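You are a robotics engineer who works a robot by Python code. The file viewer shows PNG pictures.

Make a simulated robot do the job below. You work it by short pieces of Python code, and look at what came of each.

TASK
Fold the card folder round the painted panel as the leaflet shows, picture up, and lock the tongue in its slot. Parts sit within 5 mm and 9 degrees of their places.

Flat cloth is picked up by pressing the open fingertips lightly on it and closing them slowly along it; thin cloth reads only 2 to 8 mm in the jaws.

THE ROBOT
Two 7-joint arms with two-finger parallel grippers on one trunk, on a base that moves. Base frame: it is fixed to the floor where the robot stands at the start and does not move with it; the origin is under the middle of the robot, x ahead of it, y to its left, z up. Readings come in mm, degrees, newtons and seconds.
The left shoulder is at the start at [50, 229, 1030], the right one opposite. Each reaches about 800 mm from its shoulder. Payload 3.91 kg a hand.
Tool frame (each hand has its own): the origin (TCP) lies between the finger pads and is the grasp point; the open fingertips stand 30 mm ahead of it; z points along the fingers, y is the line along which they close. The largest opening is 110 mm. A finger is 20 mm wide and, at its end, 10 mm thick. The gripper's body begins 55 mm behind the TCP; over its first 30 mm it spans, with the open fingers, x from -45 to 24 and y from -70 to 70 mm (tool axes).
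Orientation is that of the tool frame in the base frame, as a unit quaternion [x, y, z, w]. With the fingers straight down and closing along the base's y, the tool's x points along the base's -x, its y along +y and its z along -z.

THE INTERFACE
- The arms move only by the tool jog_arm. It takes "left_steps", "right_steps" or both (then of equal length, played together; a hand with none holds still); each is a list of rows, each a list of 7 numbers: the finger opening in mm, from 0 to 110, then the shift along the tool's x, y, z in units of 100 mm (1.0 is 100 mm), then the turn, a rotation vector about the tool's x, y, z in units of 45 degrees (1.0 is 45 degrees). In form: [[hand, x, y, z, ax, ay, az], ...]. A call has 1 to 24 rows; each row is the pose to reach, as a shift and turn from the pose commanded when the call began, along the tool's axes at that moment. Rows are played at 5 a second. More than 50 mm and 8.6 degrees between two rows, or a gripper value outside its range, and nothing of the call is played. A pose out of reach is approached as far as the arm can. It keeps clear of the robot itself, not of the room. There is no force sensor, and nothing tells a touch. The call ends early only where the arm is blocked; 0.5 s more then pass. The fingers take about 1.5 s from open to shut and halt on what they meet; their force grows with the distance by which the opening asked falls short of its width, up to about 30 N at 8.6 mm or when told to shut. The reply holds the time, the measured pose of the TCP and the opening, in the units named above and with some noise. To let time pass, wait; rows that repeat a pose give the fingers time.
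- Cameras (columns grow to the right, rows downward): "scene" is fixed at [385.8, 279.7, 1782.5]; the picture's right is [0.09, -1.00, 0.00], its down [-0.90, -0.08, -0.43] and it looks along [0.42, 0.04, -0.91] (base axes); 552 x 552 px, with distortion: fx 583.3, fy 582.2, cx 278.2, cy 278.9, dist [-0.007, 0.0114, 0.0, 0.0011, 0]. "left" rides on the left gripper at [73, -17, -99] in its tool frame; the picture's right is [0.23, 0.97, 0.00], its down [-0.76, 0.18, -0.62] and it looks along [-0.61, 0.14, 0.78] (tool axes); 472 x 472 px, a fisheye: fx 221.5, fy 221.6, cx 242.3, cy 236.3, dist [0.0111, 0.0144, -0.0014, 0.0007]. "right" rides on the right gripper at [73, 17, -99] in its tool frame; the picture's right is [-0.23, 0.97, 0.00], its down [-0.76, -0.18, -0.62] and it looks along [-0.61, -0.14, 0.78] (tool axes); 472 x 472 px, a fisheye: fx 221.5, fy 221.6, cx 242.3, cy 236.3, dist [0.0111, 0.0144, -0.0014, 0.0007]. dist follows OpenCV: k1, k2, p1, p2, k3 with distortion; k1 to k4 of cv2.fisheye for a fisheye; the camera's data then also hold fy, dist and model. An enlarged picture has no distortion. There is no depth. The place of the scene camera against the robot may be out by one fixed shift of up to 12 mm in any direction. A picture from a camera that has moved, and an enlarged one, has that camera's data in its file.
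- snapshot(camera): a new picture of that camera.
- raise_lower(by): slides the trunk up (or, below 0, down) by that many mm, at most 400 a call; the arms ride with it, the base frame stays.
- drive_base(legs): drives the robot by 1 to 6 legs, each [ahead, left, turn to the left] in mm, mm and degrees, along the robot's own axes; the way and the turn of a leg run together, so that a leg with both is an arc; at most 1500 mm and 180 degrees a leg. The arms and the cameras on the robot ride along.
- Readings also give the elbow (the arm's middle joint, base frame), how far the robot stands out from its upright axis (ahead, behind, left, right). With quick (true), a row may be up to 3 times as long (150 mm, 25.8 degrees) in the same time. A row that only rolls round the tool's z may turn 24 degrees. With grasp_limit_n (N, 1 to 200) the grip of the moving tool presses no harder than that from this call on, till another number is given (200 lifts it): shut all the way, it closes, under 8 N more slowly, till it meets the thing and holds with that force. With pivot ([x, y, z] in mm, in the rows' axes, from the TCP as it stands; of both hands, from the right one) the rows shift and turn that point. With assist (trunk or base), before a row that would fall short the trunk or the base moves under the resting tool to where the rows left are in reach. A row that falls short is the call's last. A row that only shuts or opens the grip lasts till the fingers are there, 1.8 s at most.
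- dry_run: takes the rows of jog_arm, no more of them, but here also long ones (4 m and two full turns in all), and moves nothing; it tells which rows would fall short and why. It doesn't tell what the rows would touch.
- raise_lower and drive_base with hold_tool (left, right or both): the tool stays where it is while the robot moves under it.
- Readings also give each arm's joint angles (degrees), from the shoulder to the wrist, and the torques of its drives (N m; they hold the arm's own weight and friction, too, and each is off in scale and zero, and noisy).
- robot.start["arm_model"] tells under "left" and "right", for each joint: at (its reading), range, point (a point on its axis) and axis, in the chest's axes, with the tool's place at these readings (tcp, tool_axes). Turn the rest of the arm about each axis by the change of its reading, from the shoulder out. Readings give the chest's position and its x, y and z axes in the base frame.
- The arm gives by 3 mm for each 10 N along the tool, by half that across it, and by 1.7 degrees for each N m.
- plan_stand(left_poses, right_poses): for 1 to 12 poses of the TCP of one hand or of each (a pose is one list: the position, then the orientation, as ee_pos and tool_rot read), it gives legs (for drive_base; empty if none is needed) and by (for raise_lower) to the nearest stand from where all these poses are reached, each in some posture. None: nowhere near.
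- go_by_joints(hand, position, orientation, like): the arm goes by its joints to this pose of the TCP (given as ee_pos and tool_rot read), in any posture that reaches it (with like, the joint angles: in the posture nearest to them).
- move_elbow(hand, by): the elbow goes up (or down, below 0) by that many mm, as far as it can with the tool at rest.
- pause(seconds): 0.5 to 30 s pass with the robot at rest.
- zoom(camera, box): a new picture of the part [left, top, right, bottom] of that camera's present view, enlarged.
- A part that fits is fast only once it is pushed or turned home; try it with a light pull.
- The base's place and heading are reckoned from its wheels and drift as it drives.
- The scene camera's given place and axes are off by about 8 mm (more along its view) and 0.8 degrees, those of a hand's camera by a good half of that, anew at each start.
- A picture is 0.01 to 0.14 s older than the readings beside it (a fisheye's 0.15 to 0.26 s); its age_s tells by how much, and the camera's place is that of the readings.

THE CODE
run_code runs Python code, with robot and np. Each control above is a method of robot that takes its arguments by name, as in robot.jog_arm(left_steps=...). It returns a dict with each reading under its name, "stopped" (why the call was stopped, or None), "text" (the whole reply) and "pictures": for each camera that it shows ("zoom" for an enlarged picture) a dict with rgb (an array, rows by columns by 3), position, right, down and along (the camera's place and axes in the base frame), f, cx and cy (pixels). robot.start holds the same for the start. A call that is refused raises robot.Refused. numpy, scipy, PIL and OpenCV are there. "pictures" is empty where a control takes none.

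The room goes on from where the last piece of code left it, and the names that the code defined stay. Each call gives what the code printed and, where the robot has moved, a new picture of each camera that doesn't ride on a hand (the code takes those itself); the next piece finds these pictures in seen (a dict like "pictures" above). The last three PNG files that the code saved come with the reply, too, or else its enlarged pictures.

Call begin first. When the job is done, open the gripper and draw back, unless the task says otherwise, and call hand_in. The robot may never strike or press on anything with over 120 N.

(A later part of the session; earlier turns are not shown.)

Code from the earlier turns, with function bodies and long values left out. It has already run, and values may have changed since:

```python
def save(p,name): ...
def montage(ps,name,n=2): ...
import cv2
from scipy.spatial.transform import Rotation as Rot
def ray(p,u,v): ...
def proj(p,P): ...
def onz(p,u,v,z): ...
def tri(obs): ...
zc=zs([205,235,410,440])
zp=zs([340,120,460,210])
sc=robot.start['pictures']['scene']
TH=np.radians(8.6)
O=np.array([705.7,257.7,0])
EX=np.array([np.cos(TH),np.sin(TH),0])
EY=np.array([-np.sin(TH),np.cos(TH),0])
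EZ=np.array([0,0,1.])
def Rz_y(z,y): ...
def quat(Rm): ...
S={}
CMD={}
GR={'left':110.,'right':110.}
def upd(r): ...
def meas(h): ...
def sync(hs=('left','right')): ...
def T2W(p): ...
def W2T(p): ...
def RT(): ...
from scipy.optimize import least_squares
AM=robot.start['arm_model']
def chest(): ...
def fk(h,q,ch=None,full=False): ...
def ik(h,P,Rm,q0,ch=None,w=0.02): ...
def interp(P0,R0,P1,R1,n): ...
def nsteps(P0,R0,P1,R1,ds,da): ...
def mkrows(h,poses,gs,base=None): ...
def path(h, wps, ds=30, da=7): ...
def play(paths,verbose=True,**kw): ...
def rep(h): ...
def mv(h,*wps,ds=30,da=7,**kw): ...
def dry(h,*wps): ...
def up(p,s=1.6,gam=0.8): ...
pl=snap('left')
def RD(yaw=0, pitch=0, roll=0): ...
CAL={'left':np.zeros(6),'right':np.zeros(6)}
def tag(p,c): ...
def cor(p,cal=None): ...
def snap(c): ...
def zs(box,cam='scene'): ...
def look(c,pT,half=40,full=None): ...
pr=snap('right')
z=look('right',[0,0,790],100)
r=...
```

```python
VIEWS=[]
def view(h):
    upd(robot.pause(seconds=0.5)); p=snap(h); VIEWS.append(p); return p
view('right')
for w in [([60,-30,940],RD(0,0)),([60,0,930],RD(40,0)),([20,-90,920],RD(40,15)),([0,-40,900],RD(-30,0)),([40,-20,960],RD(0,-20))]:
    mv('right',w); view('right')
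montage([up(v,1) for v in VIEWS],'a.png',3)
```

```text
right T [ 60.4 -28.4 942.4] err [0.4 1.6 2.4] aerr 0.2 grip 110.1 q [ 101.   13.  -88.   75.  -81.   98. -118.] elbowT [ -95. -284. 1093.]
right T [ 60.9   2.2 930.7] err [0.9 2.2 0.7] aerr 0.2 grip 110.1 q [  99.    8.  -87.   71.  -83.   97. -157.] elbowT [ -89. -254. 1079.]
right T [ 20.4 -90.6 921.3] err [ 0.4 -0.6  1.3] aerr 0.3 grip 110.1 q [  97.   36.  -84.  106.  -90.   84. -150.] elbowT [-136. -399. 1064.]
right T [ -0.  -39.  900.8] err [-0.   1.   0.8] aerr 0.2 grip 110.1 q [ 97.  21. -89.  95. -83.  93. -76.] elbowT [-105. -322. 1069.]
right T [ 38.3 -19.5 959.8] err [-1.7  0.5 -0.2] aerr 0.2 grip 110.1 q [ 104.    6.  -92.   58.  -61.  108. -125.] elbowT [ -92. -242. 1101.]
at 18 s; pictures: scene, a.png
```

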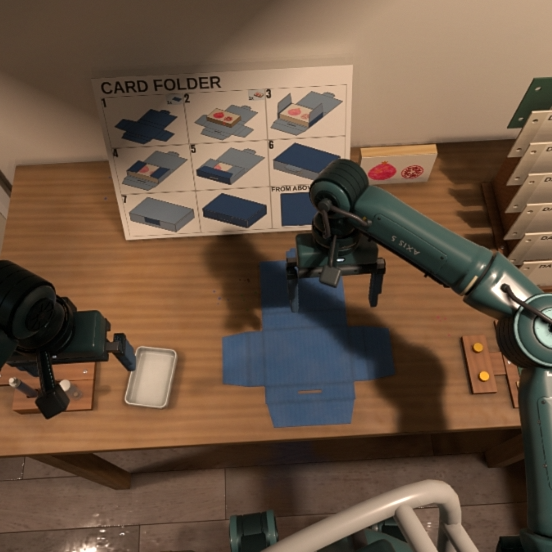

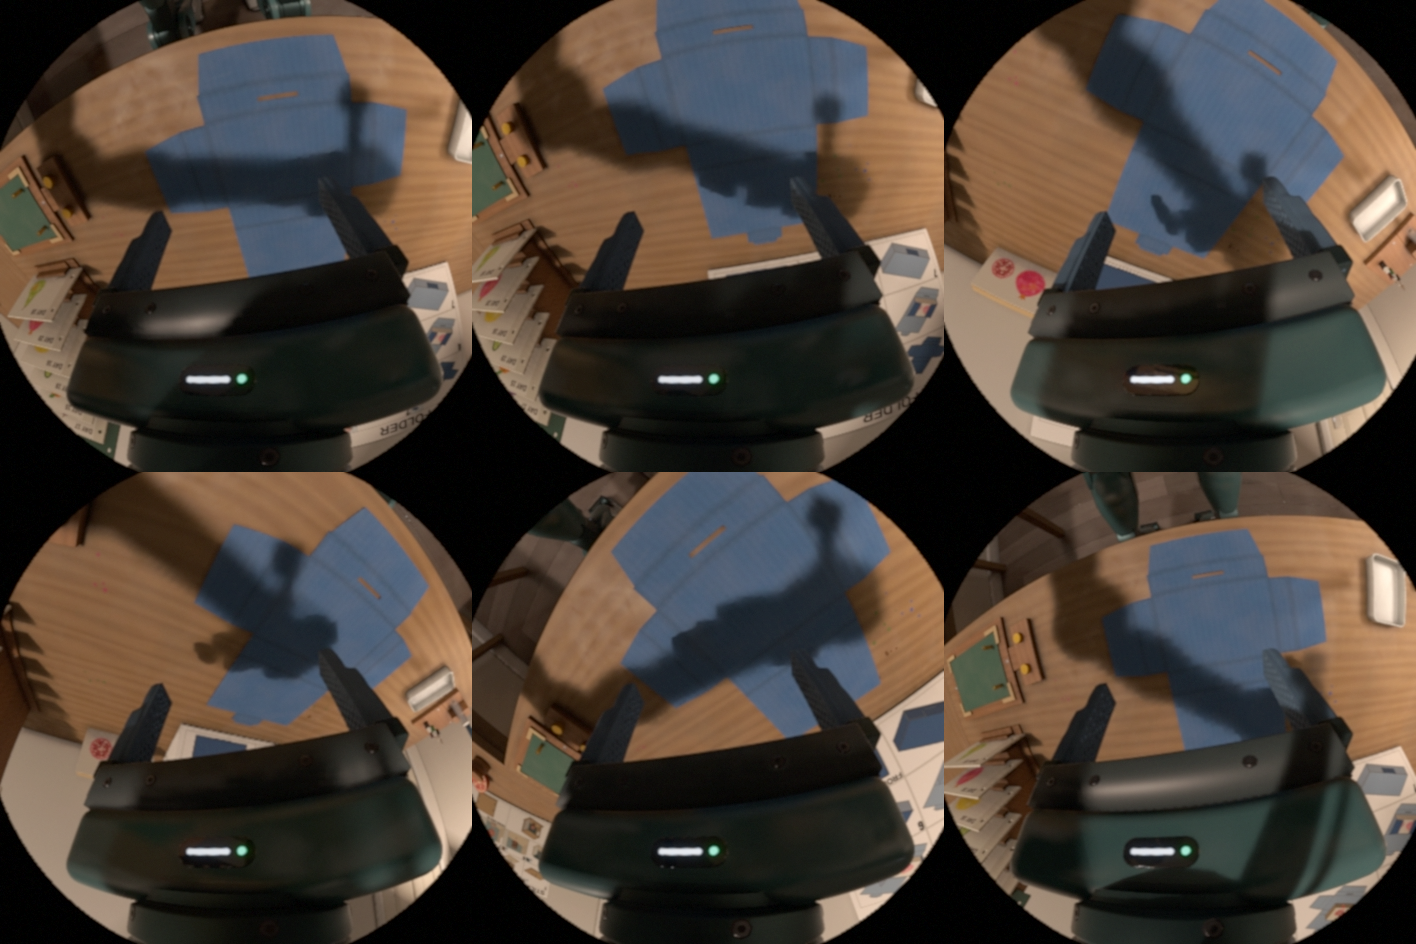

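```python
mv('right',([-60,-200,1000],RD(0,0)))
sync(['left'])
dry('left',([-10,60,930],RD(0,0)),([60,30,940],RD(0,0)),([60,0,930],RD(-40,0)),([20,90,920],RD(-40,15)),([0,40,900],RD(30,0)),([40,20,960],RD(0,-20)))
```

```text
right T [ -61.2 -199.9 1000.4] err [-1.2  0.1  0.4] aerr 0.2 grip 110.1 q [ 117.   50.  -92.  113.  -66.  100. -116.] elbowT [-211. -454. 1127.]
left hand would fall short: row 1, 2, 3, 4, 5, 6 (row 1: joint 1, 2 at its end (1 is at the shoulder); short by 55.0 mm and 0.0 degrees; another posture of the arm reaches the last pose; with assist the robot looks for a place from which the rows are in reach)
at 20 s; pictures: scene
```

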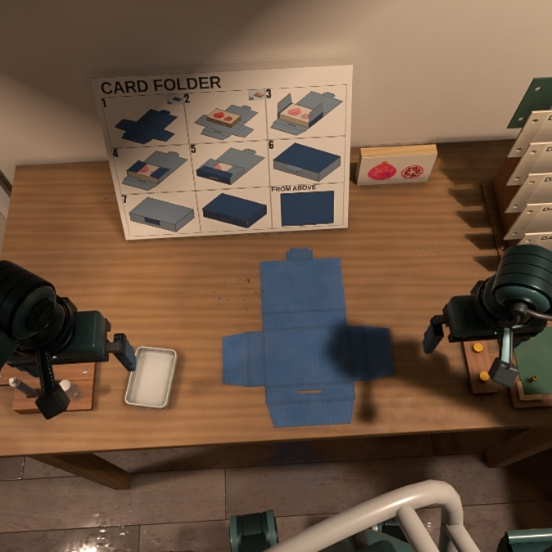

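```python
import itertools
qr=np.array(S['right_joint angles'])
c0=(np.zeros(3),np.eye(3))
Pr,Rr,ptsr=fk('right',qr,c0,True); M=np.diag([1,-1,1.])
for s in itertools.product([1,-1],repeat=4):
    q=qr*np.array([1,1,s[0],1,s[1],s[2],s[3]])
    P,Rm,pts=fk('left',q,c0,True)
    if np.linalg.norm(M@P-Pr)<30: print(s,P,Pr,Rm.round(1).tolist(),Rr.round(1).tolist())
for h in ['left','right']:
    P,Rm,pts=fk(h,np.zeros(7),c0,True); print(h,P,Rm,np.array(pts))
```

```text
(1, 1, 1, 1) [384.6 198.5 -30.1] [ 384.6 -198.5  -30.1] [[-1.0, 0.0, 0.0], [0.0, 1.0, -0.0], [-0.0, -0.0, -1.0]] [[-1.0, -0.0, 0.0], [-0.0, 1.0, 0.0], [-0.0, 0.0, -1.0]]
(1, 1, 1, -1) [384.5 198.5 -30.1] [ 384.6 -198.5  -30.1] [[0.6, 0.8, 0.0], [0.8, -0.6, -0.0], [0.0, 0.0, -1.0]] [[-1.0, -0.0, 0.0], [-0.0, 1.0, 0.0], [-0.0, 0.0, -1.0]]
left [  49.9  228.9 -799.9] [[-1.  0. -0.]
 [ 0.  1. -0.]
 [ 0. -0. -1.]] [[  50.   164.6    0. ]
 [  50.   229.     0. ]
 [  49.9  229.   -93. ]
 [  70.   229.  -310. ]
 [  50.   229.  -405.9]
 [  49.9  229.  -609.9]
 [  49.9  229.  -664.9]]
right [  50.1 -229.  -800.1] [[-1. -0.  0.]
 [-0.  1.  0.]
 [-0.  0. -1.]] [[  50.  -164.6    0. ]
 [  50.  -229.     0. ]
 [  50.  -229.   -93. ]
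 [  70.  -229.  -310. ]
 [  50.1 -229.  -406. ]
 [  50.  -229.  -610.1]
 [  50.  -229.  -665.1]]
at 20 s; pictures: none, as the robot has not moved
```

```python
def gbj(h,pT,Rm,like=None):
    kw={} if like is None else {'like':[float(v) for v in like]}
    r=upd(robot.go_by_joints(hand=h,position=[float(v) for v in T2W(pT)],orientation=quat(RT()@Rm),**kw))
    if r['stopped']: print('STOPPED',r['text']); sync([h])
    else: CMD[h]=(T2W(pT),RT()@Rm)
    rep(h)
gbj('left',[-60,200,1030],RD(0,0),qr)
rep('right')
dry('left',([-10,60,930],RD(0,0)),([60,30,940],RD(0,0)),([60,0,930],RD(-40,0)),([20,90,920],RD(-40,15)),([0,40,900],RD(30,0)),([40,20,960],RD(0,-20)))
```

```text
left T [ -59.8  200.2 1029.7] err [ 0.2  0.2 -0.3] aerr 0.1 grip 110.4 q [ 123.   50.  -93.  110.  -63.  103. -117.] elbowT [-208.  451. 1144.]
right T [ -61.1 -199.5 1000. ] err [-1.1  0.5  0. ] aerr 0.1 grip 110.1 q [ 118.   50.  -93.  112.  -66.  100. -117.] elbowT [-208. -454. 1128.]
every row is in reach
at 26 s; pictures: scene
```

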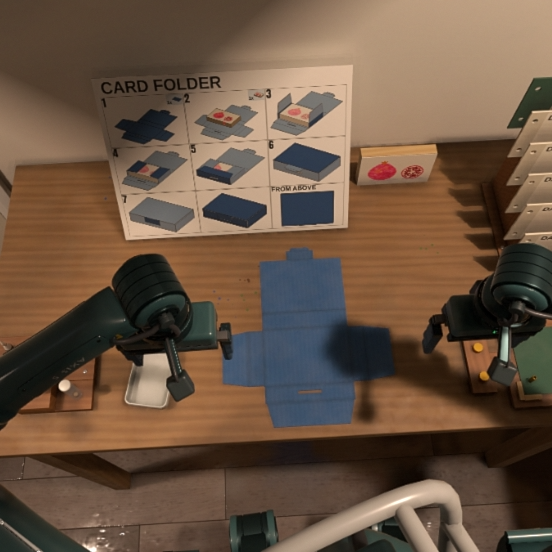

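```python
view('right')
for w in [([-10,60,930],RD(0,0)),([60,30,940],RD(0,0)),([60,0,930],RD(-40,0)),([20,90,920],RD(-40,15)),([0,40,900],RD(30,0)),([40,20,960],RD(0,-20)),([-60,200,1000],RD(0,0))]:
    mv('left',w); view('left')
montage([up(v,1) for v in VIEWS[6:]],'a.png',4)
ZC=zs([205,235,410,440])
```

```text
left T [-10.5  60.2 929.2] err [-0.5  0.2 -0.8] aerr 0.3 grip 110.4 q [ 111.   25.  -99.   99.  -72.   87. -107.] elbowT [-119.  340. 1131.]
left T [ 59.   30.8 939.4] err [-1.   0.8 -0.6] aerr 0.3 grip 110.4 q [ 108.   15.  -99.   77.  -72.   90. -118.] elbowT [-102.  284. 1121.]
left T [ 59.5   1.8 929.7] err [-0.5  1.8 -0.3] aerr 0.3 grip 110.4 q [ 105.    9.  -96.   73.  -74.   91. -157.] elbowT [ -95.  257. 1107.]
left T [ 20.2  89.9 920.3] err [ 0.2 -0.1  0.3] aerr 0.3 grip 110.4 q [ 106.   36.  -96.  107.  -84.   76. -149.] elbowT [-139.  396. 1105.]
left T [ -0.8  39.9 900.3] err [-0.8 -0.1  0.3] aerr 0.2 grip 110.4 q [ 107.   21. -101.   95.  -74.   84.  -78.] elbowT [-107.  321. 1116.]
left T [ 39.7  21.5 960.6] err [-0.3  1.5  0.6] aerr 0.2 grip 110.4 q [ 104.    7.  -93.   59.  -61.  108. -124.] elbowT [ -92.  249. 1103.]
left T [-61.3 199.5 999. ] err [-1.3 -0.5 -1. ] aerr 0.2 grip 110.4 q [ 116.   51.  -90.  114.  -67.  101. -115.] elbowT [-203.  458. 1123.]
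at 41 s; pictures: scene, a.png
```

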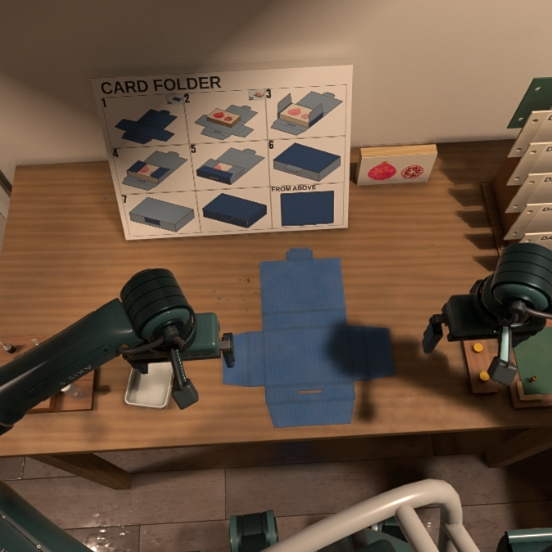

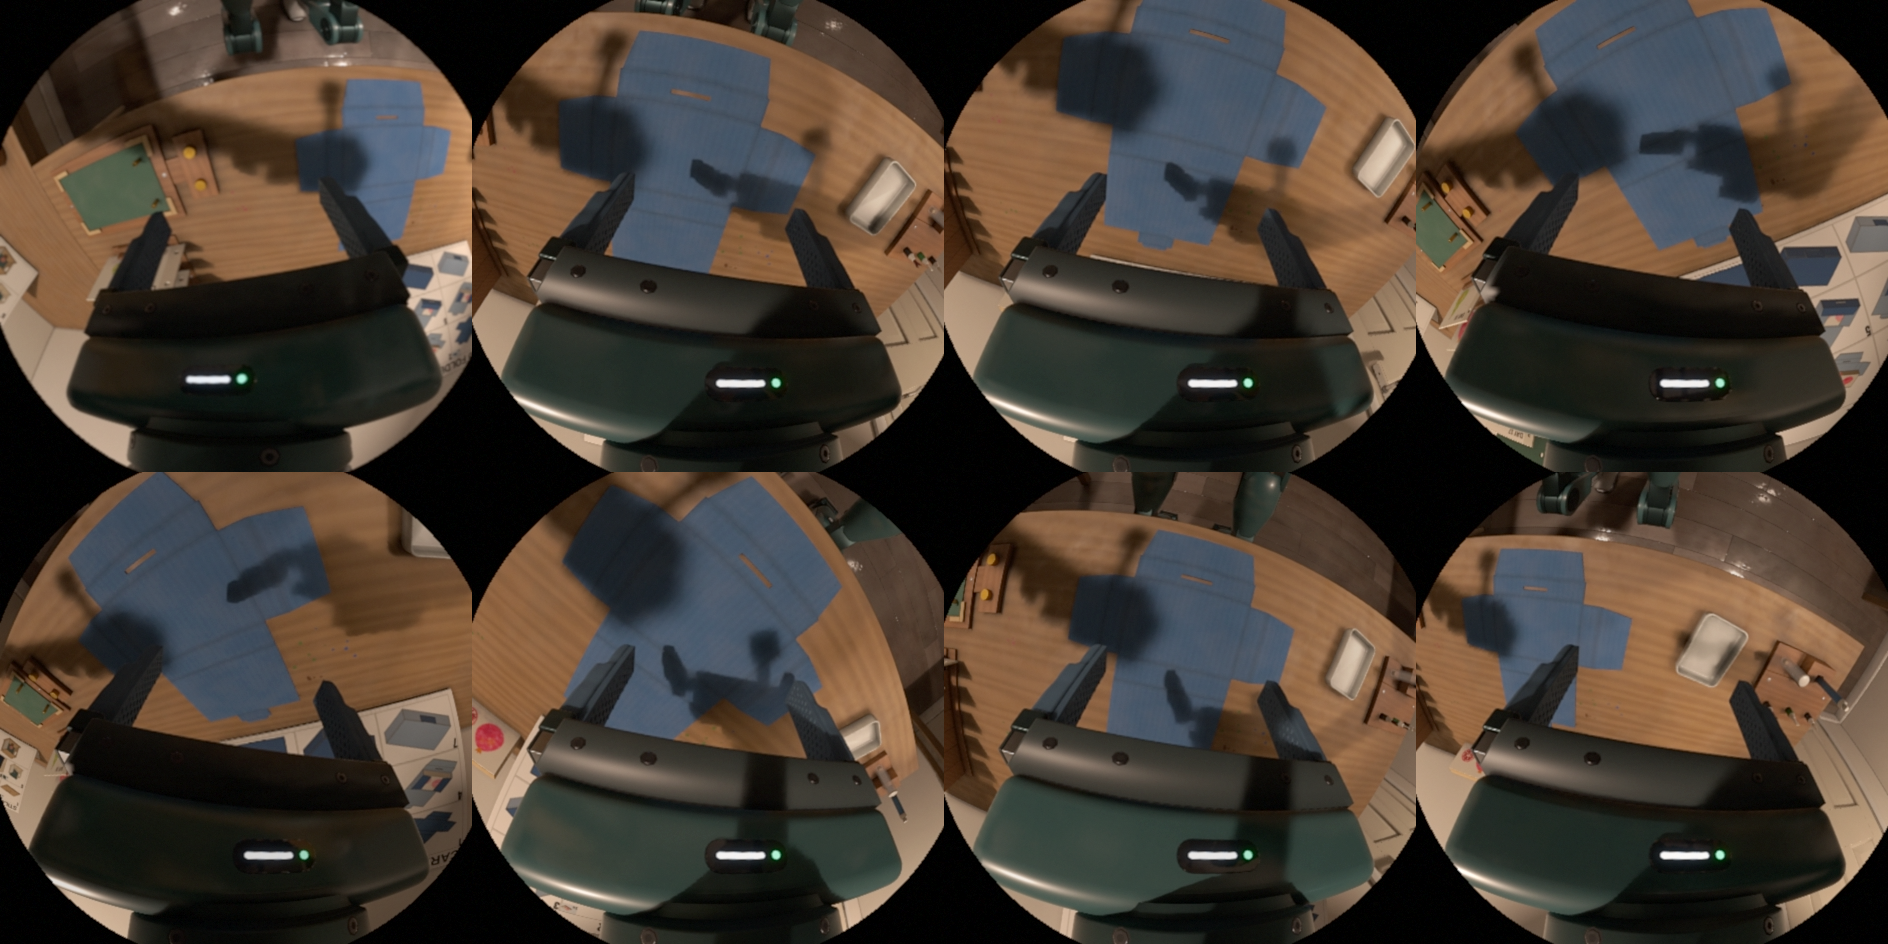

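```python
from scipy.ndimage import map_coordinates
def projN(p,P):
    d=np.atleast_2d(P)-p['position']; c=np.stack([d@p['right'],d@p['down'],d@p['along']],1)
    f=p['f']; fy=p.get('fy',f); m=p.get('model')
    if m=='fisheye':
        k=p['dist']; r=np.hypot(c[:,0],c[:,1]); t=np.arctan2(r,c[:,2])
        s=t*(1+k[0]*t**2+k[1]*t**4+k[2]*t**6+k[3]*t**8)/np.maximum(r,1e-9); x,y=c[:,0]*s,c[:,1]*s
    else:
        x,y=c[:,0]/c[:,2],c[:,1]/c[:,2]
        if m=='radial':
            k1,k2,p1,p2,k3=p['dist']; r2=x*x+y*y; s=1+k1*r2+k2*r2*r2+k3*r2**3
            x,y=x*s+2*p1*x*y+p2*(r2+2*x*x), y*s+p1*(r2+2*y*y)+2*p2*x*y
    return np.stack([p['cx']+f*x,p['cy']+fy*y],1)
DN=['a','b','sw','sf','sfh','fw','ff','ffh','frh','lid','th','tx']
D0=np.array([50.8,77.4,104,150.4,42.6,82.4,123,65,75,191.3,25.4,210.2])
def edges(D):
    a,b,sw,sf,sfh,fw,ff,ffh,frh,lid,th,tx=D; E=[]
    for s in(1,-1):
        for p,q in [((-ff,0),(-ff,ffh)),((-ff,ffh),(-fw,frh)),((-fw,b),(-a,b)),((-a,b),(-a,sw)),((-a,sw),(-sfh,sf)),((-sfh,sf),(sfh,sf)),((sfh,sf),(a,sw)),((a,sw),(a,b)),((a,b),(lid,b)),((lid,b),(lid,th)),((lid,th),(tx,th))]:
            E.append((np.array([p[0],p[1]*s]),np.array([q[0],q[1]*s]),s))
    return E
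SAMP=[(i,t) for i,(p,q,s) in enumerate(edges(D0)) for t in np.linspace(0,1,int(np.linalg.norm(q-p)/6)+2)[1:-1]]
def cardpts(D,pose):
    E=edges(D); P=np.array([E[i][0]+(E[i][1]-E[i][0])*t for i,t in SAMP])
    N=np.array([np.array([-(E[i][1]-E[i][0])[1],(E[i][1]-E[i][0])[0]])*E[i][2] for i,t in SAMP]); N/=np.linalg.norm(N,axis=1)[:,None]
    Tn=np.stack([N[:,1],-N[:,0]],1)
    c,s=np.cos(np.radians(pose[2])),np.sin(np.radians(pose[2])); R2=np.array([[c,-s],[s,c]])
    def w(Q):
        Q=Q@R2.T+pose[:2]; return O+Q[:,:1]*EX+Q[:,1:]*EY+pose[3]*EZ
    return w(P),w(P+N),w(P+Tn)
def gmask(c):
    M=np.zeros((472,472),np.uint8)
    if c=='right': poly=[(0,472),(50,400),(90,285),(130,225),(160,205),(176,225),(160,282),(335,252),(312,200),(315,172),(335,175),(370,205),(412,255),(450,400),(472,472)]
    else: poly=[(0,472),(30,360),(55,255),(120,195),(155,168),(168,175),(165,205),(140,250),(325,278),(308,225),(325,203),(360,232),(395,285),(440,400),(472,472)]
    cv2.fillPoly(M,[np.array(poly)],1); return M
GM={c:gmask(c) for c in('left','right')}
def detect(p,D,pose,cal,rng):
    q=cor(p,cal); A,B,C=cardpts(D,pose); a=projN(q,A); b=projN(q,B)-a; t=projN(q,C)-a
    n=np.stack([-t[:,1],t[:,0]],1); n/=np.linalg.norm(n,axis=1)[:,None]; n*=np.sign((n*b).sum(1))[:,None]
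    im=p['rgb'].astype(float); H=im.shape[0]; out=[]
    ss=np.arange(-rng-3,rng+3.01,0.25)
    for i in range(len(a)):
        pts=a[i]+ss[:,None]*n[i]
        if pts.min()<2 or pts.max()>H-3: continue
        if p.get('model')=='fisheye' and (GM[p['cam']][pts[:,1].astype(int),pts[:,0].astype(int)].any() or np.hypot(*(a[i]-[242,236]))>235): continue
        col=np.stack([map_coordinates(im[:,:,k],[pts[:,1],pts[:,0]],order=1) for k in range(3)],1)
        ch=(col[:,0]-col[:,2])/(col[:,0]+col[:,2]+5)
        if ch[:3].mean()>-0.08 or ch[-3:].mean()<0.15: continue
        j=np.argmax(ch>0.07)
        if j<10 or j>len(ss)-11: continue
        v=col[:,0]-col[:,2]; mid=(v[j-10]+v[j+10])/2; k=j-10+np.argmax(v[j-10:j+11]>mid)
        s=ss[k-1]+0.25*(mid-v[k-1])/(v[k]-v[k-1]+1e-9)
        out.append((i,*(a[i]+s*n[i]),*n[i]))
    return np.array(out).reshape(-1,5)
ALLV=VIEWS+[ZC]
x=np.r_[0,0,0,790.,D0,np.zeros(18)]
def unp(x): return x[:4],x[4:16],{'left':x[16:22],'right':x[22:28],'scene':x[28:34]}
for rng in [16,10,5,3,3]:
    pose,D,cal=unp(x); det=[detect(p,D,pose,cal[p['cam']],rng*(2 if p['cam']=='scene' and rng>5 else 1)) for p in ALLV]
    def res(x):
        pose,D,cal=unp(x); A=cardpts(D,pose)[0]; r=[]
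        for p,d in zip(ALLV,det):
            if len(d): r.append(((projN(cor(p,cal[p['cam']]),A[d[:,0].astype(int)])-d[:,1:3])*d[:,3:5]).sum(1))
        pr=np.r_[np.tile([4,4,4,.5,.5,.5],2),12,12,12,1,1,1]
        return np.r_[np.concatenate(r),x[16:]/pr*1.0]
    s=least_squares(res,x,loss='soft_l1',f_scale=0.5); x=s.x
    print(rng,[len(d) for d in det],np.median(np.abs(s.fun)))
np.set_printoptions(precision=2,suppress=True)
pose,D,cal=unp(x); print(pose,dict(zip(DN,D.round(1))),cal)
```

```text
16 [91, 119, 91, 94, 94, 109, 109, 96, 113, 89, 108, 83, 93, 118, 166] 0.35674627822791605
10 [126, 123, 130, 149, 112, 127, 127, 125, 134, 116, 144, 112, 119, 129, 171] 0.28045020128499343
5 [112, 114, 122, 139, 105, 112, 114, 111, 125, 110, 131, 110, 108, 119, 148] 0.280206501739927
3 [107, 100, 105, 116, 98, 107, 108, 105, 104, 99, 111, 107, 105, 115, 129] 0.27108912749285796
3 [117, 108, 110, 117, 108, 117, 111, 115, 111, 101, 113, 120, 119, 120, 132] 0.2739971105466399
[ -7.05  20.49  -1.13 802.01] {'a': np.float64(49.3), 'b': np.float64(74.9), 'sw': np.float64(101.8), 'sf': np.float64(146.2), 'sfh': np.float64(41.4), 'fw': np.float64(23.7), 'ff': np.float64(119.5), 'ffh': np.float64(64.9), 'frh': np.float64(82.5), 'lid': np.float64(115.9), 'th': np.float64(87.6), 'tx': np.float64(-481.2)} {'left': array([-4.64, -1.13, -3.11, -0.3 ,  0.46,  0.03]), 'right': array([ 1.98,  1.48, -4.87, -0.41, -0.02, -0.14]), 'scene': array([  3.89,  10.82, -15.15,   0.69,   0.27,  -0.8 ])}
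at 41 s; pictures: none, as the robot has not moved
```

```python
D0=D0*0.972
x[4:16]=D0
for rng in [8,5,3,3]:
    pose,D,cal=unp(x); det=[detect(p,D,pose,cal[p['cam']],rng) for p in ALLV]
    def res(x):
        pose,D,cal=unp(x); A=cardpts(D,pose)[0]; r=[]
        for p,d in zip(ALLV,det):
            if len(d): r.append(((projN(cor(p,cal[p['cam']]),A[d[:,0].astype(int)])-d[:,1:3])*d[:,3:5]).sum(1))
        pr=np.r_[np.tile([4,4,4,.5,.5,.5],2),12,12,12,1,1,1]
        return np.r_[np.concatenate(r),x[16:]/pr*1.0,(D-D0)/2]
    s=least_squares(res,x,loss='soft_l1',f_scale=0.5); x=s.x
    print(rng,[len(d) for d in det],np.median(np.abs(s.fun)))
pose,D,cal=unp(x); print(pose,dict(zip(DN,D.round(1).tolist())),cal)
ims=[]
for p in [ALLV[1],ALLV[3],ALLV[8],ALLV[-1]]:
    im=up(p,1.8).copy()
    for u,v in projN(cor(p,cal[p['cam']]),cardpts(D,pose)[0]): cv2.circle(im,(int((u+.5)*1.8),int((v+.5)*1.8)),1,(255,255,0),-1)
    ims.append(im)
montage(ims,'a.png')
```

```text
8 [127, 128, 137, 152, 114, 127, 127, 125, 140, 121, 149, 118, 122, 131, 171] 0.26335453619637617
5 [128, 129, 139, 156, 116, 128, 128, 127, 140, 122, 151, 126, 125, 134, 173] 0.2658736466271383
3 [130, 130, 139, 159, 119, 129, 129, 128, 140, 123, 153, 127, 128, 136, 173] 0.26308816995368395
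3 [130, 130, 139, 159, 119, 129, 129, 128, 140, 123, 153, 127, 128, 136, 173] 0.26378708049092353
[ -7.26  20.76  -1.22 801.96] {'a': 49.3, 'b': 75.0, 'sw': 101.8, 'sf': 146.4, 'sfh': 41.5, 'fw': 80.1, 'ff': 119.6, 'ffh': 63.2, 'frh': 73.1, 'lid': 185.9, 'th': 25.0, 'tx': 204.3} {'left': array([-3.78, -1.64, -3.28, -0.43,  0.34,  0.04]), 'right': array([ 2.22,  1.68, -5.06, -0.43, -0.01, -0.09]), 'scene': array([  4.  ,  11.59, -14.02,   0.69,   0.31,  -0.9 ])}
at 41 s; pictures: a.png
```

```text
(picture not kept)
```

```python
def setframe(pose):
    global O,EX,EY,TH
    O=O+pose[0]*EX+pose[1]*EY; TH=TH+np.radians(pose[2]); EX=np.array([np.cos(TH),np.sin(TH),0]); EY=np.array([-np.sin(TH),np.cos(TH),0])
setframe(pose); DIM=D.copy(); CAL.update({k:v.copy() for k,v in cal.items()}); ZC_top=pose[3]
q=cor(zc if 'cam' in zc else tag(zc,'scene'))
for k,v in pts.items(): print(k,W2T(onz(q,*v,802))[:2],end='; ') if isinstance(pts,dict) else None
```

```text
Traceback (most recent call last):
  File "code19", line 7, in <module>
    for k,v in pts.items(): print(k,W2T(onz(q,*v,802))[:2],end='; ') if isinstance(pts,dict) else None
               ^^^^^^^^^
AttributeError: 'list' object has no attribute 'items'
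at 41 s; pictures: none, as the robot has not moved
```

```python
def rect(p,xr,yr,z,s=4,grid=10,gam=0.8):
    q=cor(p); xs=np.arange(xr[1],xr[0],-1/s); ys=np.arange(yr[1],yr[0],-1/s)
    X,Y=np.meshgrid(xs,ys,indexing='ij'); P=O+X.reshape(-1,1)*EX+Y.reshape(-1,1)*EY+z*EZ
    uv=projN(q,P).reshape(len(xs),len(ys),2).astype(np.float32)
    im=cv2.remap(up(p,1,gam),uv[...,0],uv[...,1],cv2.INTER_CUBIC)
    if grid:
        for gx in np.arange(np.ceil(xr[0]/grid)*grid,xr[1],grid):
            r=int(round((xr[1]-gx)*s)); cv2.line(im,(0,r),(12,r),(255,255,0),1); cv2.putText(im,'%d'%gx,(14,r+4),0,0.35,(255,255,0),1)
            for gy in np.arange(np.ceil(yr[0]/grid)*grid,yr[1],grid):
                c=int(round((yr[1]-gy)*s))
                if r<im.shape[0] and c<im.shape[1]: cv2.circle(im,(c,r),1,(255,255,0),-1)
        for gy in np.arange(np.ceil(yr[0]/grid)*grid,yr[1],grid):
            c=int(round((yr[1]-gy)*s)); cv2.line(im,(c,0),(c,8),(255,255,0),1); cv2.putText(im,'%d'%gy,(c-10,20),0,0.35,(255,255,0),1)
    return im
montage([rect(zc if 'cam' in zc else tag(zc,'scene'),(-160,220),(-160,160),802,3.5)],'a.png',1)
za=zs([260,235,350,280]); zb=zs([270,370,360,430])
montage([rect(za,(170,220),(-40,40),802,10,5),rect(zb,(-90,-40),(-40,40),802,10,5)],'b.png',2)
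```

```text
at 41 s; pictures: a.png, b.png
```

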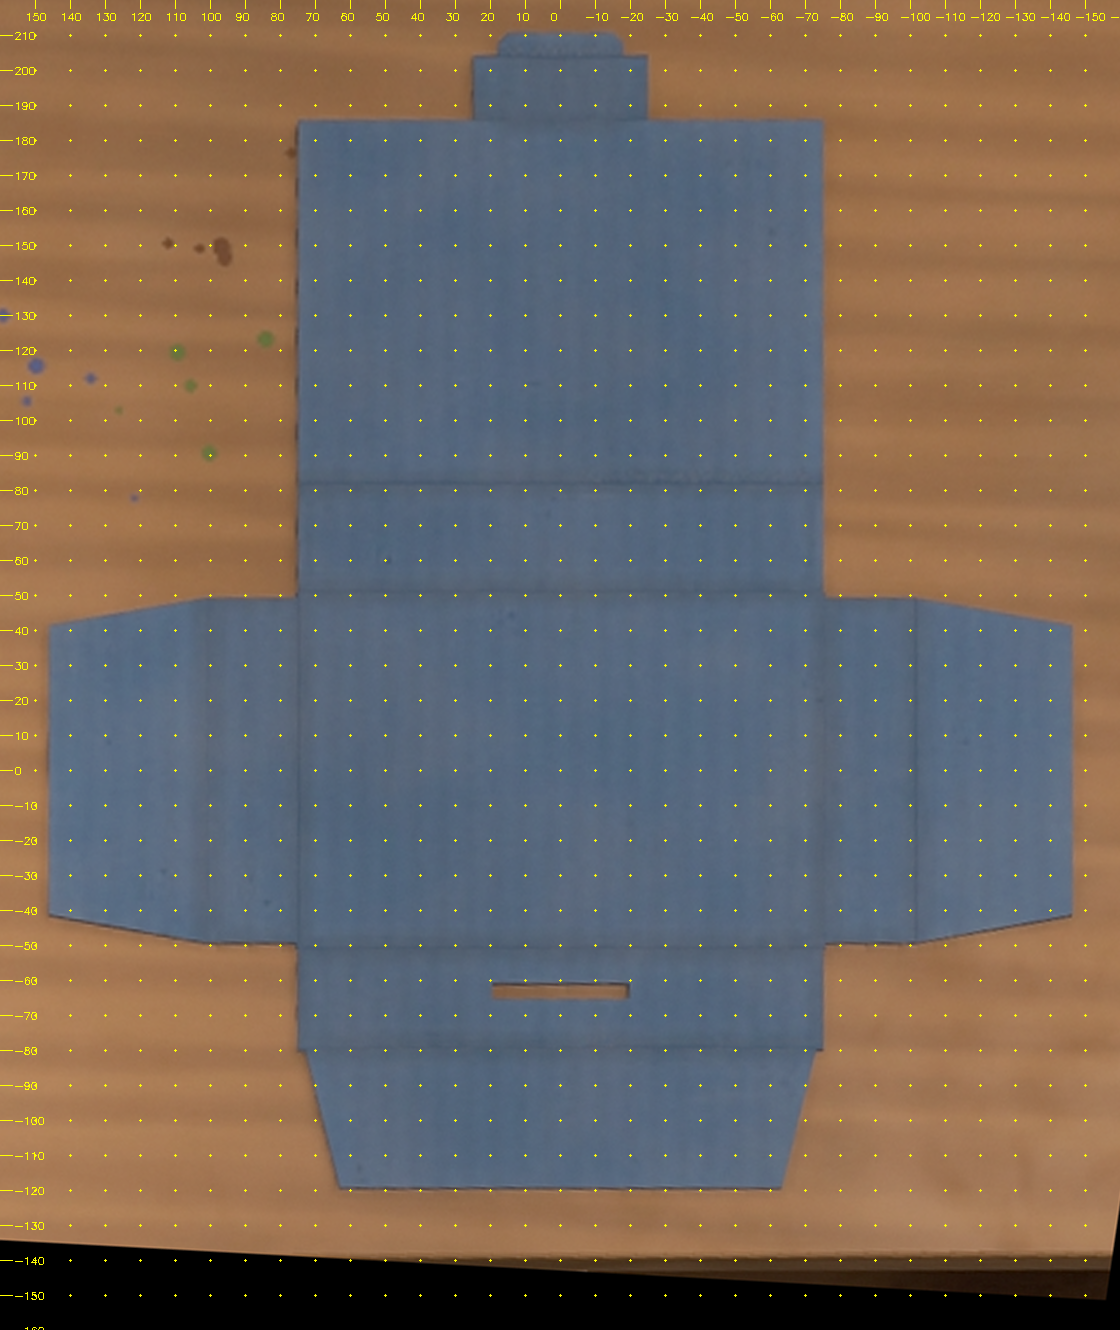

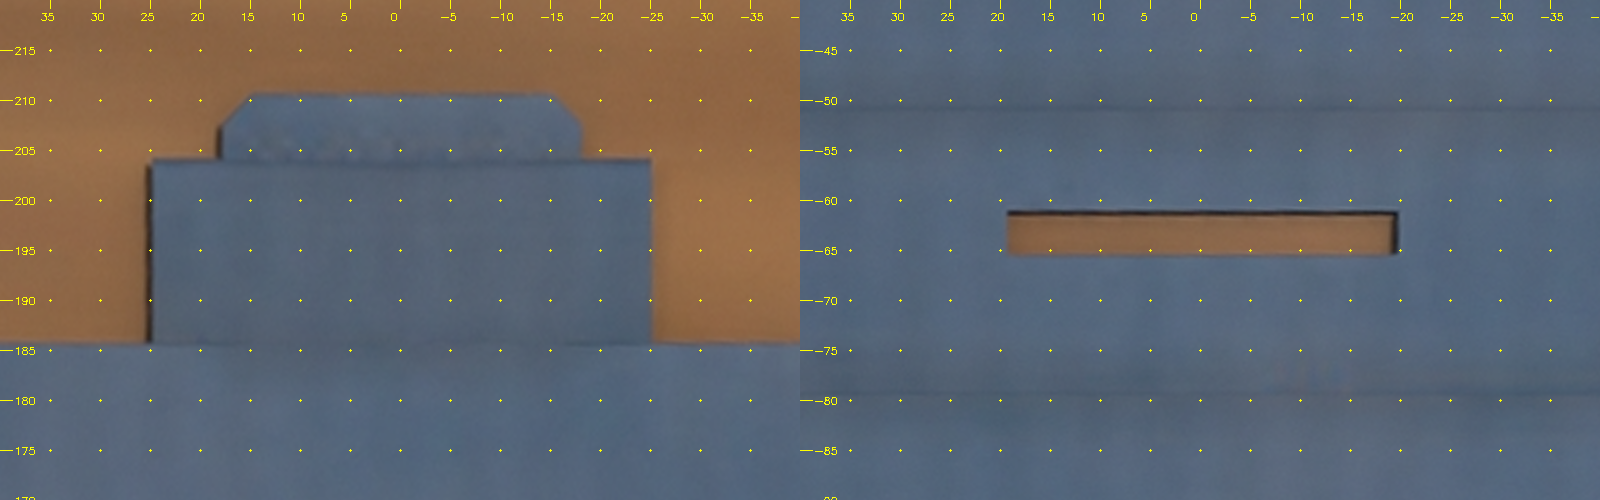

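```python
np.set_printoptions(precision=1,suppress=True)
q=cor(zp if 'cam' in zp else tag(zp,'scene'))
print(W2T(onz(q,79,369,800)),W2T(onz(q,401,352,800)))
for h in [86,90,94]:
    print(h,*[W2T(onz(q,*uv,800+h)) for uv in [(101,240),(448,223),(95,198),(440,181)]])
q=cor(tag(sc,'scene'))
for n,uv in dict(edgeL=(0,457),edgeR=(551,427),backL=(17,165),backR=(500,140),leafL=(126,240),leafR=(348,228),pegb=(462,337),pegf=(497,393),tray1=(180,350),tray2=(165,408),rackb=(480,185),rackf=(505,300)).items(): print(n,W2T(onz(q,*uv,800)))
mv('right',([40,-170,1030],RD(0,35)))
pr=view('right'); ps=snap('scene')
montage([up(pr,2),up(ps,1.7)],'a.png')
```

```text
[ 344.2 -124.5  800. ] [ 344.5 -263.5  800. ]
86 [ 347.7 -124.3  886. ] [ 347.5 -263.9  886. ] [ 368.5 -124.2  886. ] [ 368.3 -264.2  886. ]
90 [ 344.7 -123.5  890. ] [ 344.5 -262.5  890. ] [ 365.4 -123.4  890. ] [ 365.3 -262.8  890. ]
94 [ 341.8 -122.6  894. ] [ 341.6 -261.1  894. ] [ 362.4 -122.6  894. ] [ 362.2 -261.3  894. ]
edgeL [-142.4  507.3  800. ]
edgeR [-142.8 -387.5  800. ]
backL [435.1 558.7 800. ]
backR [ 436.5 -427.8  800. ]
leafL [247.2 326.1 800. ]
leafR [248.3 -96.6 800. ]
pegb [  18.7 -272.1  800. ]
pegf [ -82.5 -312.   800. ]
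tray1 [ 22.5 219.3 800. ]
tray2 [-77.3 242.5 800. ]
rackb [ 330.  -365.5  800. ]
rackf [  83.8 -361.5  800. ]
right T [  39.8 -169.2 1030.2] err [-0.2  0.8  0.2] aerr 0.4 grip 110.1 q [ 120.   43.  -94.  115.  -97.   85. -107.] elbowT [-170. -452. 1150.]
at 43 s; pictures: scene, a.png
```

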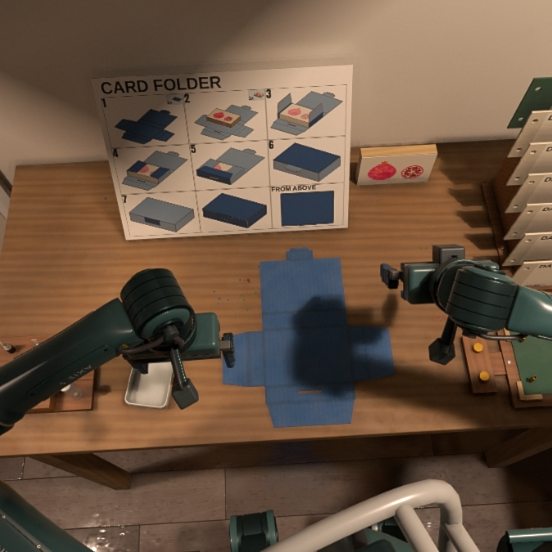

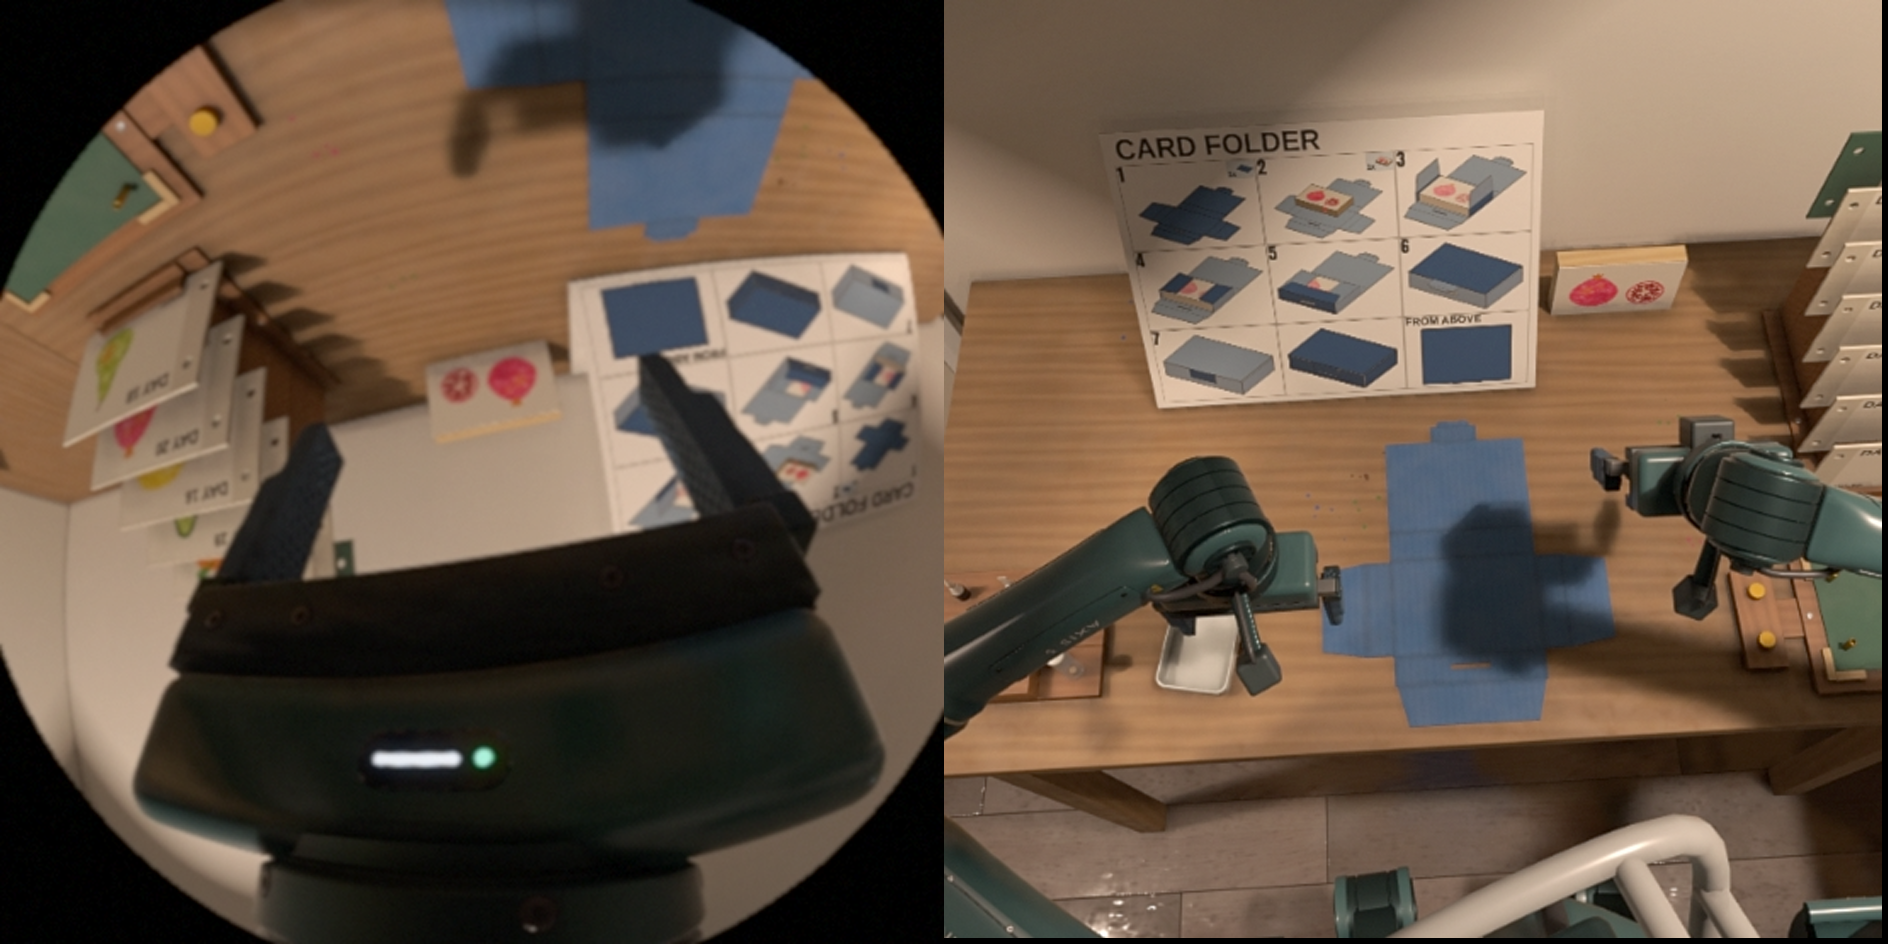

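```python
qr_=cor(pr); qs=cor(ps)
def t2(a,b): 
    X,e=tri([(qr_,a[0]/2,a[1]/2),(qs,(b[0]-944)/1.7,b[1]/1.7)]); return W2T(X),e
print('leaf BR',t2((570,283),(1535,387)))
print('leaf TL',t2((943,505),(1100,134)))
print('panel TL',t2((559,409),(1559,265)),t2((433,436),(1687,258)))
print('card1 top',t2((198,387),(1818,460)),'card2',t2((228,448),(1820,405)),'card3',t2((250,497),(1823,352)))
# leaflet top right from its plane y=-97
o_,d_=ray(qs,(1543-944)/1.7,110/1.7); t=(-97-W2T(o_)[1])/(d_@EY); print('leaf TR',W2T(o_+t*d_))
for uv in [(1847,187),(1851,133),(1807,215)]:
    o_,d_=ray(qs,(uv[0]-944)/1.7,uv[1]/1.7); print([W2T(o_+(z-o_[2])/d_[2]*d_) for z in (950,1000,1050)])
# left hand looks at right hand
z1=zs([380,220,552,392]); z2=zs([100,260,260,420])
montage([up(z1,1.5,0.6),up(z2,1.5,0.6)],'a.png')
```

```text
leaf BR (array([243.4, -93.8, 808.8]), [0.9, 0.9])
leaf TL (array([ 358. ,  318.8, 1090.3]), [11.0, 11.0])
panel TL (array([ 351.7, -124.2,  884.3]), [0.5, 0.5]) (array([ 351.7, -263.4,  885.6]), [0.7, 0.7])
card1 top (array([  75.2, -325. ,  943.5]), [0.1, 0.1]) card2 (array([ 118.9, -332.6,  963.9]), [3.8, 3.8]) card3 (array([ 160.5, -341.8,  984. ]), [8.3, 8.3])
leaf TR [ 415.1  -97.  1047.3]
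[array([ 384.3, -422.2,  950. ]), array([ 342.5, -393.1, 1000. ]), array([ 300.6, -364.1, 1050. ])]
[array([ 457.4, -443.7,  950. ]), array([ 411. , -413.4, 1000. ]), array([ 364.7, -383. , 1050. ])]
[array([ 350.5, -372.8,  950. ]), array([ 310.7, -346.8, 1000. ]), array([ 270.9, -320.7, 1050. ])]
at 43 s; pictures: a.png
```

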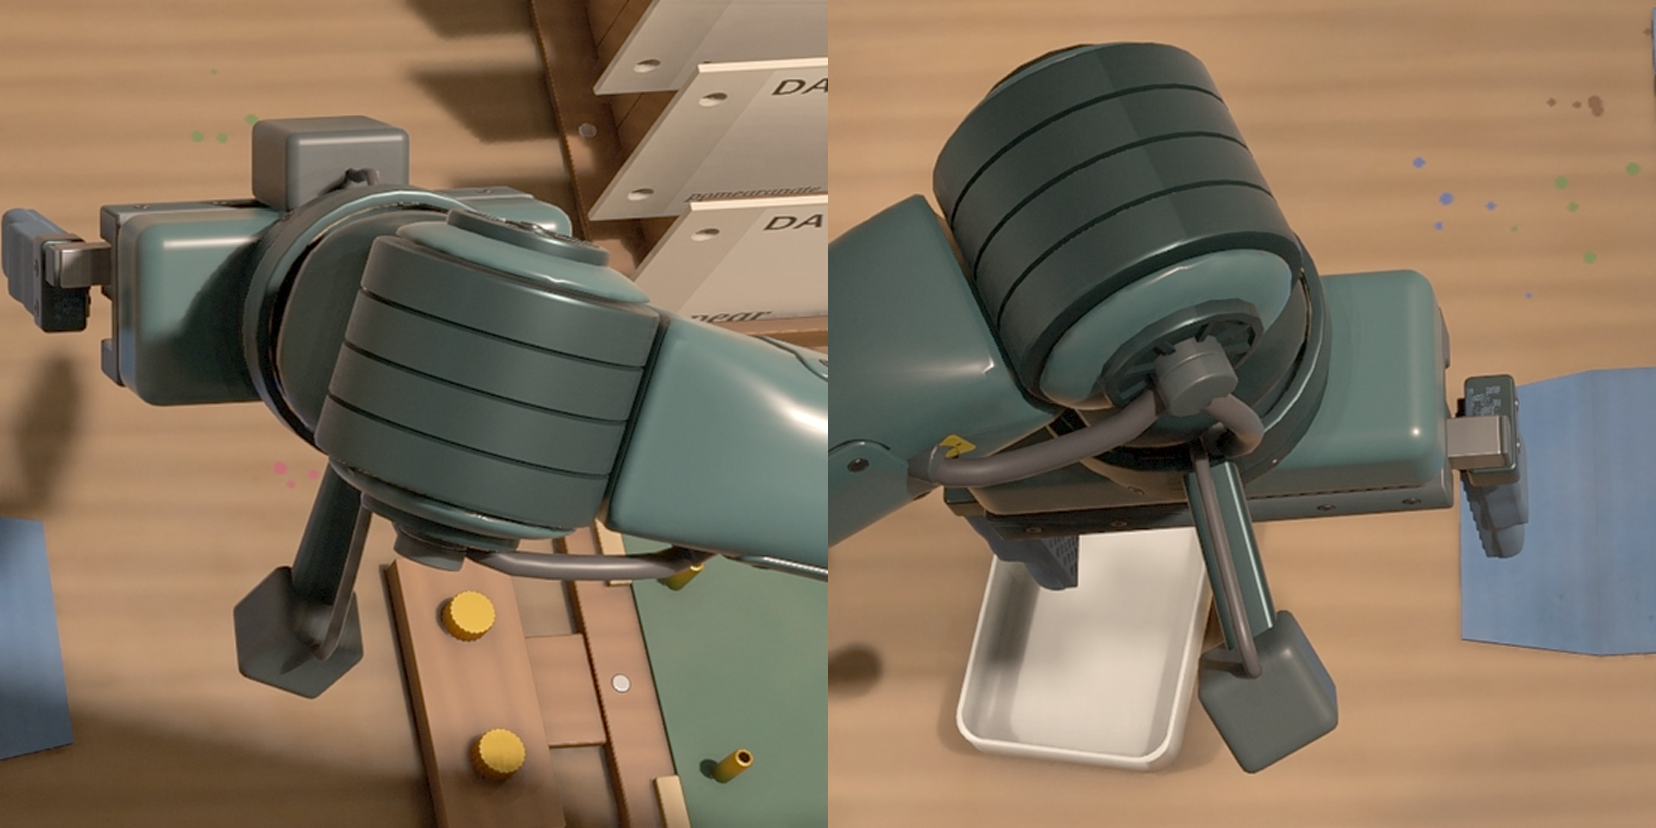

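```python
def chest_at(xT,yT,hd,z=1030):
    a=TH+np.radians(hd); return T2W([xT,yT,z]),Rot.from_euler('z',a).as_matrix()
print(W2T(S['chest position']),S['robot x, y, heading'],np.degrees(TH))
ch=chest_at(-400,-130,60)
q=np.array([110,20,-92,70,-70,100,-110.])
for p,Rm in [([100,-100,1020],RD(0)),([150,-200,1000],RD(-45)),([250,-225,980],RD(-90)),([358,-230,960],RD(-90)),([358,-230,885],RD(-90))]:
    q,e=ik('right',T2W(p),RT()@Rm,q,ch); print(p,q,e,W2T(fk('right',q,ch,True)[2][3]))
```

```text
[-436.8  -27.7 1031.5] [269.8, 191.1, 8.0] 7.376720489511668
[100, -100, 1020] [ 40.2 102.   -9.4 118.8 -65.3 112.  -91.6] 0.07856028206524415 [  74.2 -374.5 1089.7]
[150, -200, 1000] [ 54.9 125.9 -41.6 114.5 -64.1  97.8 -76. ] 0.007881932756145954 [ -18.  -444.4 1140.4]
[250, -225, 980] [ 43.5 119.9 -42.6  92.8 -68.5  93.6 -47.1] 0.005170149009599621 [  18.2 -414.7 1143.7]
[358, -230, 960] [  8.8 108.9 -16.8  59.8 -70.1  93.1 -63.9] 0.031156603786683747 [  81.1 -345.  1126.9]
[358, -230, 885] [ 12.6 105.6 -29.2  64.5 -69.2  82.7 -62.5] 0.008378471342883624 [  84.6 -351.1 1106.3]
at 43 s; pictures: none, as the robot has not moved
```

```python
def drive_to(xT,yT,hd,**kw):
    x0,y0,h0=S['robot x, y, heading']; tg=T2W([xT,yT,0]); d=np.array([tg[0]-x0,tg[1]-y0]); a=np.radians(h0)
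    legs=[]
    dh=np.degrees(TH)+hd-h0
    if np.linalg.norm(d)>3: legs.append([float(d[0]*np.cos(a)+d[1]*np.sin(a)),float(-d[0]*np.sin(a)+d[1]*np.cos(a)),0.])
    if abs(dh)>0.5: legs.append([0.,0.,float(dh)])
    r=upd(robot.drive_base(legs=legs,**kw)); print(r['stopped']); upd(robot.pause(seconds=0.7)); sync()
    print('robotT',W2T(S['chest position']),S['robot x, y, heading'][2]-np.degrees(TH))
mv('right',([-20,-230,1040],RD(0,0),55))
drive_to(-395,-30,55)
rep('right'); rep('left')
```

```text
right T [ -20.9 -228.1 1042. ] err [-0.9  1.9  2. ] aerr 0.2 grip 55.7 q [ 121.   47.  -92.  102.  -65.  105. -122.] elbowT [-187. -466. 1149.]
None
robotT [-398.5  -28.2 1030.2] 55.62327951048833
right T [   4.9  194.8 1041.3] err [0. 0. 0.] aerr 0.0 grip 55.7 q [ 121.   47.  -92.  102.  -65.  105. -122.] elbowT [ 103.  -73. 1147.]
left T [-348.1  401.   998.7] err [0. 0. 0.] aerr 0.0 grip 110.4 q [ 116.   51.  -90.  113.  -67.  102. -115.] elbowT [-640.  430. 1120.]
at 49 s; pictures: scene
```

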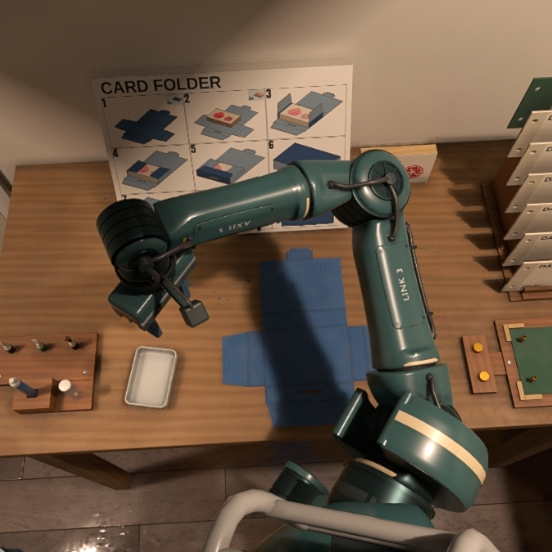

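```python
def localize(vs,pose=None,rngs=(20,12,6,3,3),freez=False):
    pose=np.array([0,0,0,802.]) if pose is None else np.array(pose,float)
    for rng in rngs:
        det=[detect(p,DIM,pose,None,rng) for p in vs]
        def res(y):
            A=cardpts(DIM,np.r_[y[:3],y[3] if freez else 802.])[0]
            return np.concatenate([((projN(cor(p),A[d[:,0].astype(int)])-d[:,1:3])*d[:,3:5]).sum(1) for p,d in zip(vs,det) if len(d)]+[[(y[3]-802)*0.01]])
        s=least_squares(res,pose,loss='soft_l1',f_scale=0.5); pose=s.x
    print('pose',pose.round(2).tolist(),[len(d) for d in det],'med %.2f'%np.median(np.abs(s.fun)))
    return pose
dry('right',([60,0,1010],RD(0)),([130,-170,1000],RD(-45)),([250,-225,980],RD(-90)),([358,-230,960],RD(-90)),([358,-230,885],RD(-90)))
mv('right',([60,0,1010],RD(0)))
v1=view('right'); p1=localize([v1],freez=True); p1=localize([v1])
montage([up(v1)],'a.png',1)
```

```text
right hand would fall short: row 2, 3, 4, 5 (row 2: joint 1, 6 at its end (1 is at the shoulder); short by 176.0 mm and 44.0 degrees; another posture of the arm reaches the last pose; with assist the robot looks for a place from which the rows are in reach)
right T [  60.5    0.6 1010.1] err [0.5 0.6 0.1] aerr 0.2 grip 55.7 q [ 146.   86. -112.  125.  -65.  115.  -80.] elbowT [  88. -267. 1066.]
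pose [-0.35, -1.83, -0.09, 802.31] [175] med 0.07
pose [-0.36, -1.84, -0.09, 802.0] [175] med 0.09
at 52 s; pictures: scene, a.png
```

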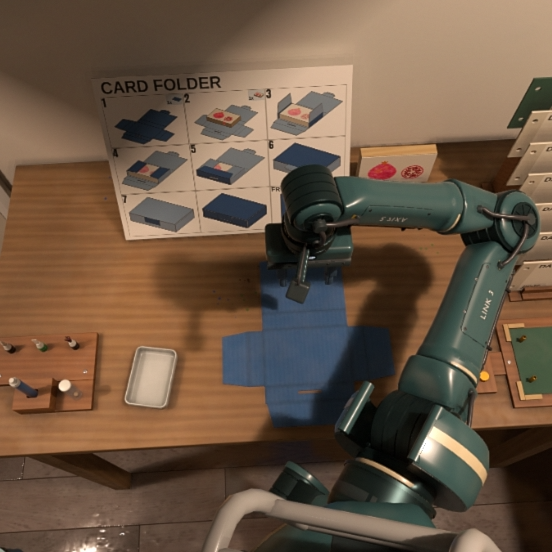

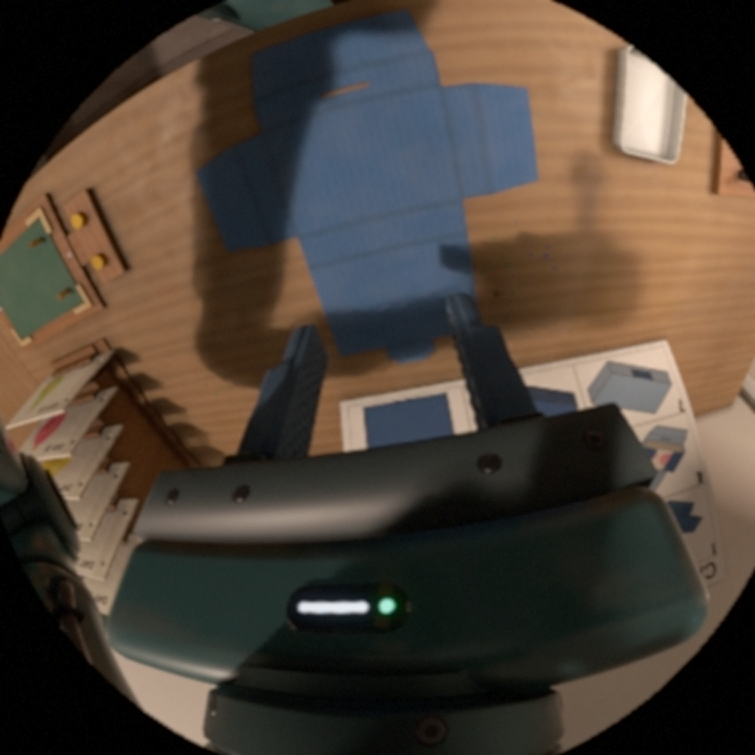

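```python
def relocal(pose):
    # odometry drift: move the frame, and carry the scene camera with it
    global SC_T
    setframe(pose)
def scene_in_T():
    q=cor(tag(sc,'scene')); return W2T(q['position']),RT().T@Rot.from_rotvec(np.radians(CAL['scene'][3:])).as_matrix()
SCP,SCR=scene_in_T()
def drift(pose):
    P,Rm=scene_in_T(); setframe(pose)
    CAL['scene']=np.r_[T2W(P)-sc['position'],np.degrees(Rot.from_matrix(RT()@Rm).as_rotvec())]
drift(p1)
dry('right',([200,-20,1000],RD(-45)),([260,-120,990],RD(-90)),([300,-225,980],RD(-90)),([358,-230,960],RD(-90)),([358,-230,885],RD(-90)))
```

```text
right hand would fall short: row 2, 3, 4, 5 (row 2: joint 1, 6 at its end (1 is at the shoulder); short by 105.0 mm and 41.0 degrees; another posture of the arm reaches the last pose; with assist the robot looks for a place from which the rows are in reach)
at 52 s; pictures: scene
```

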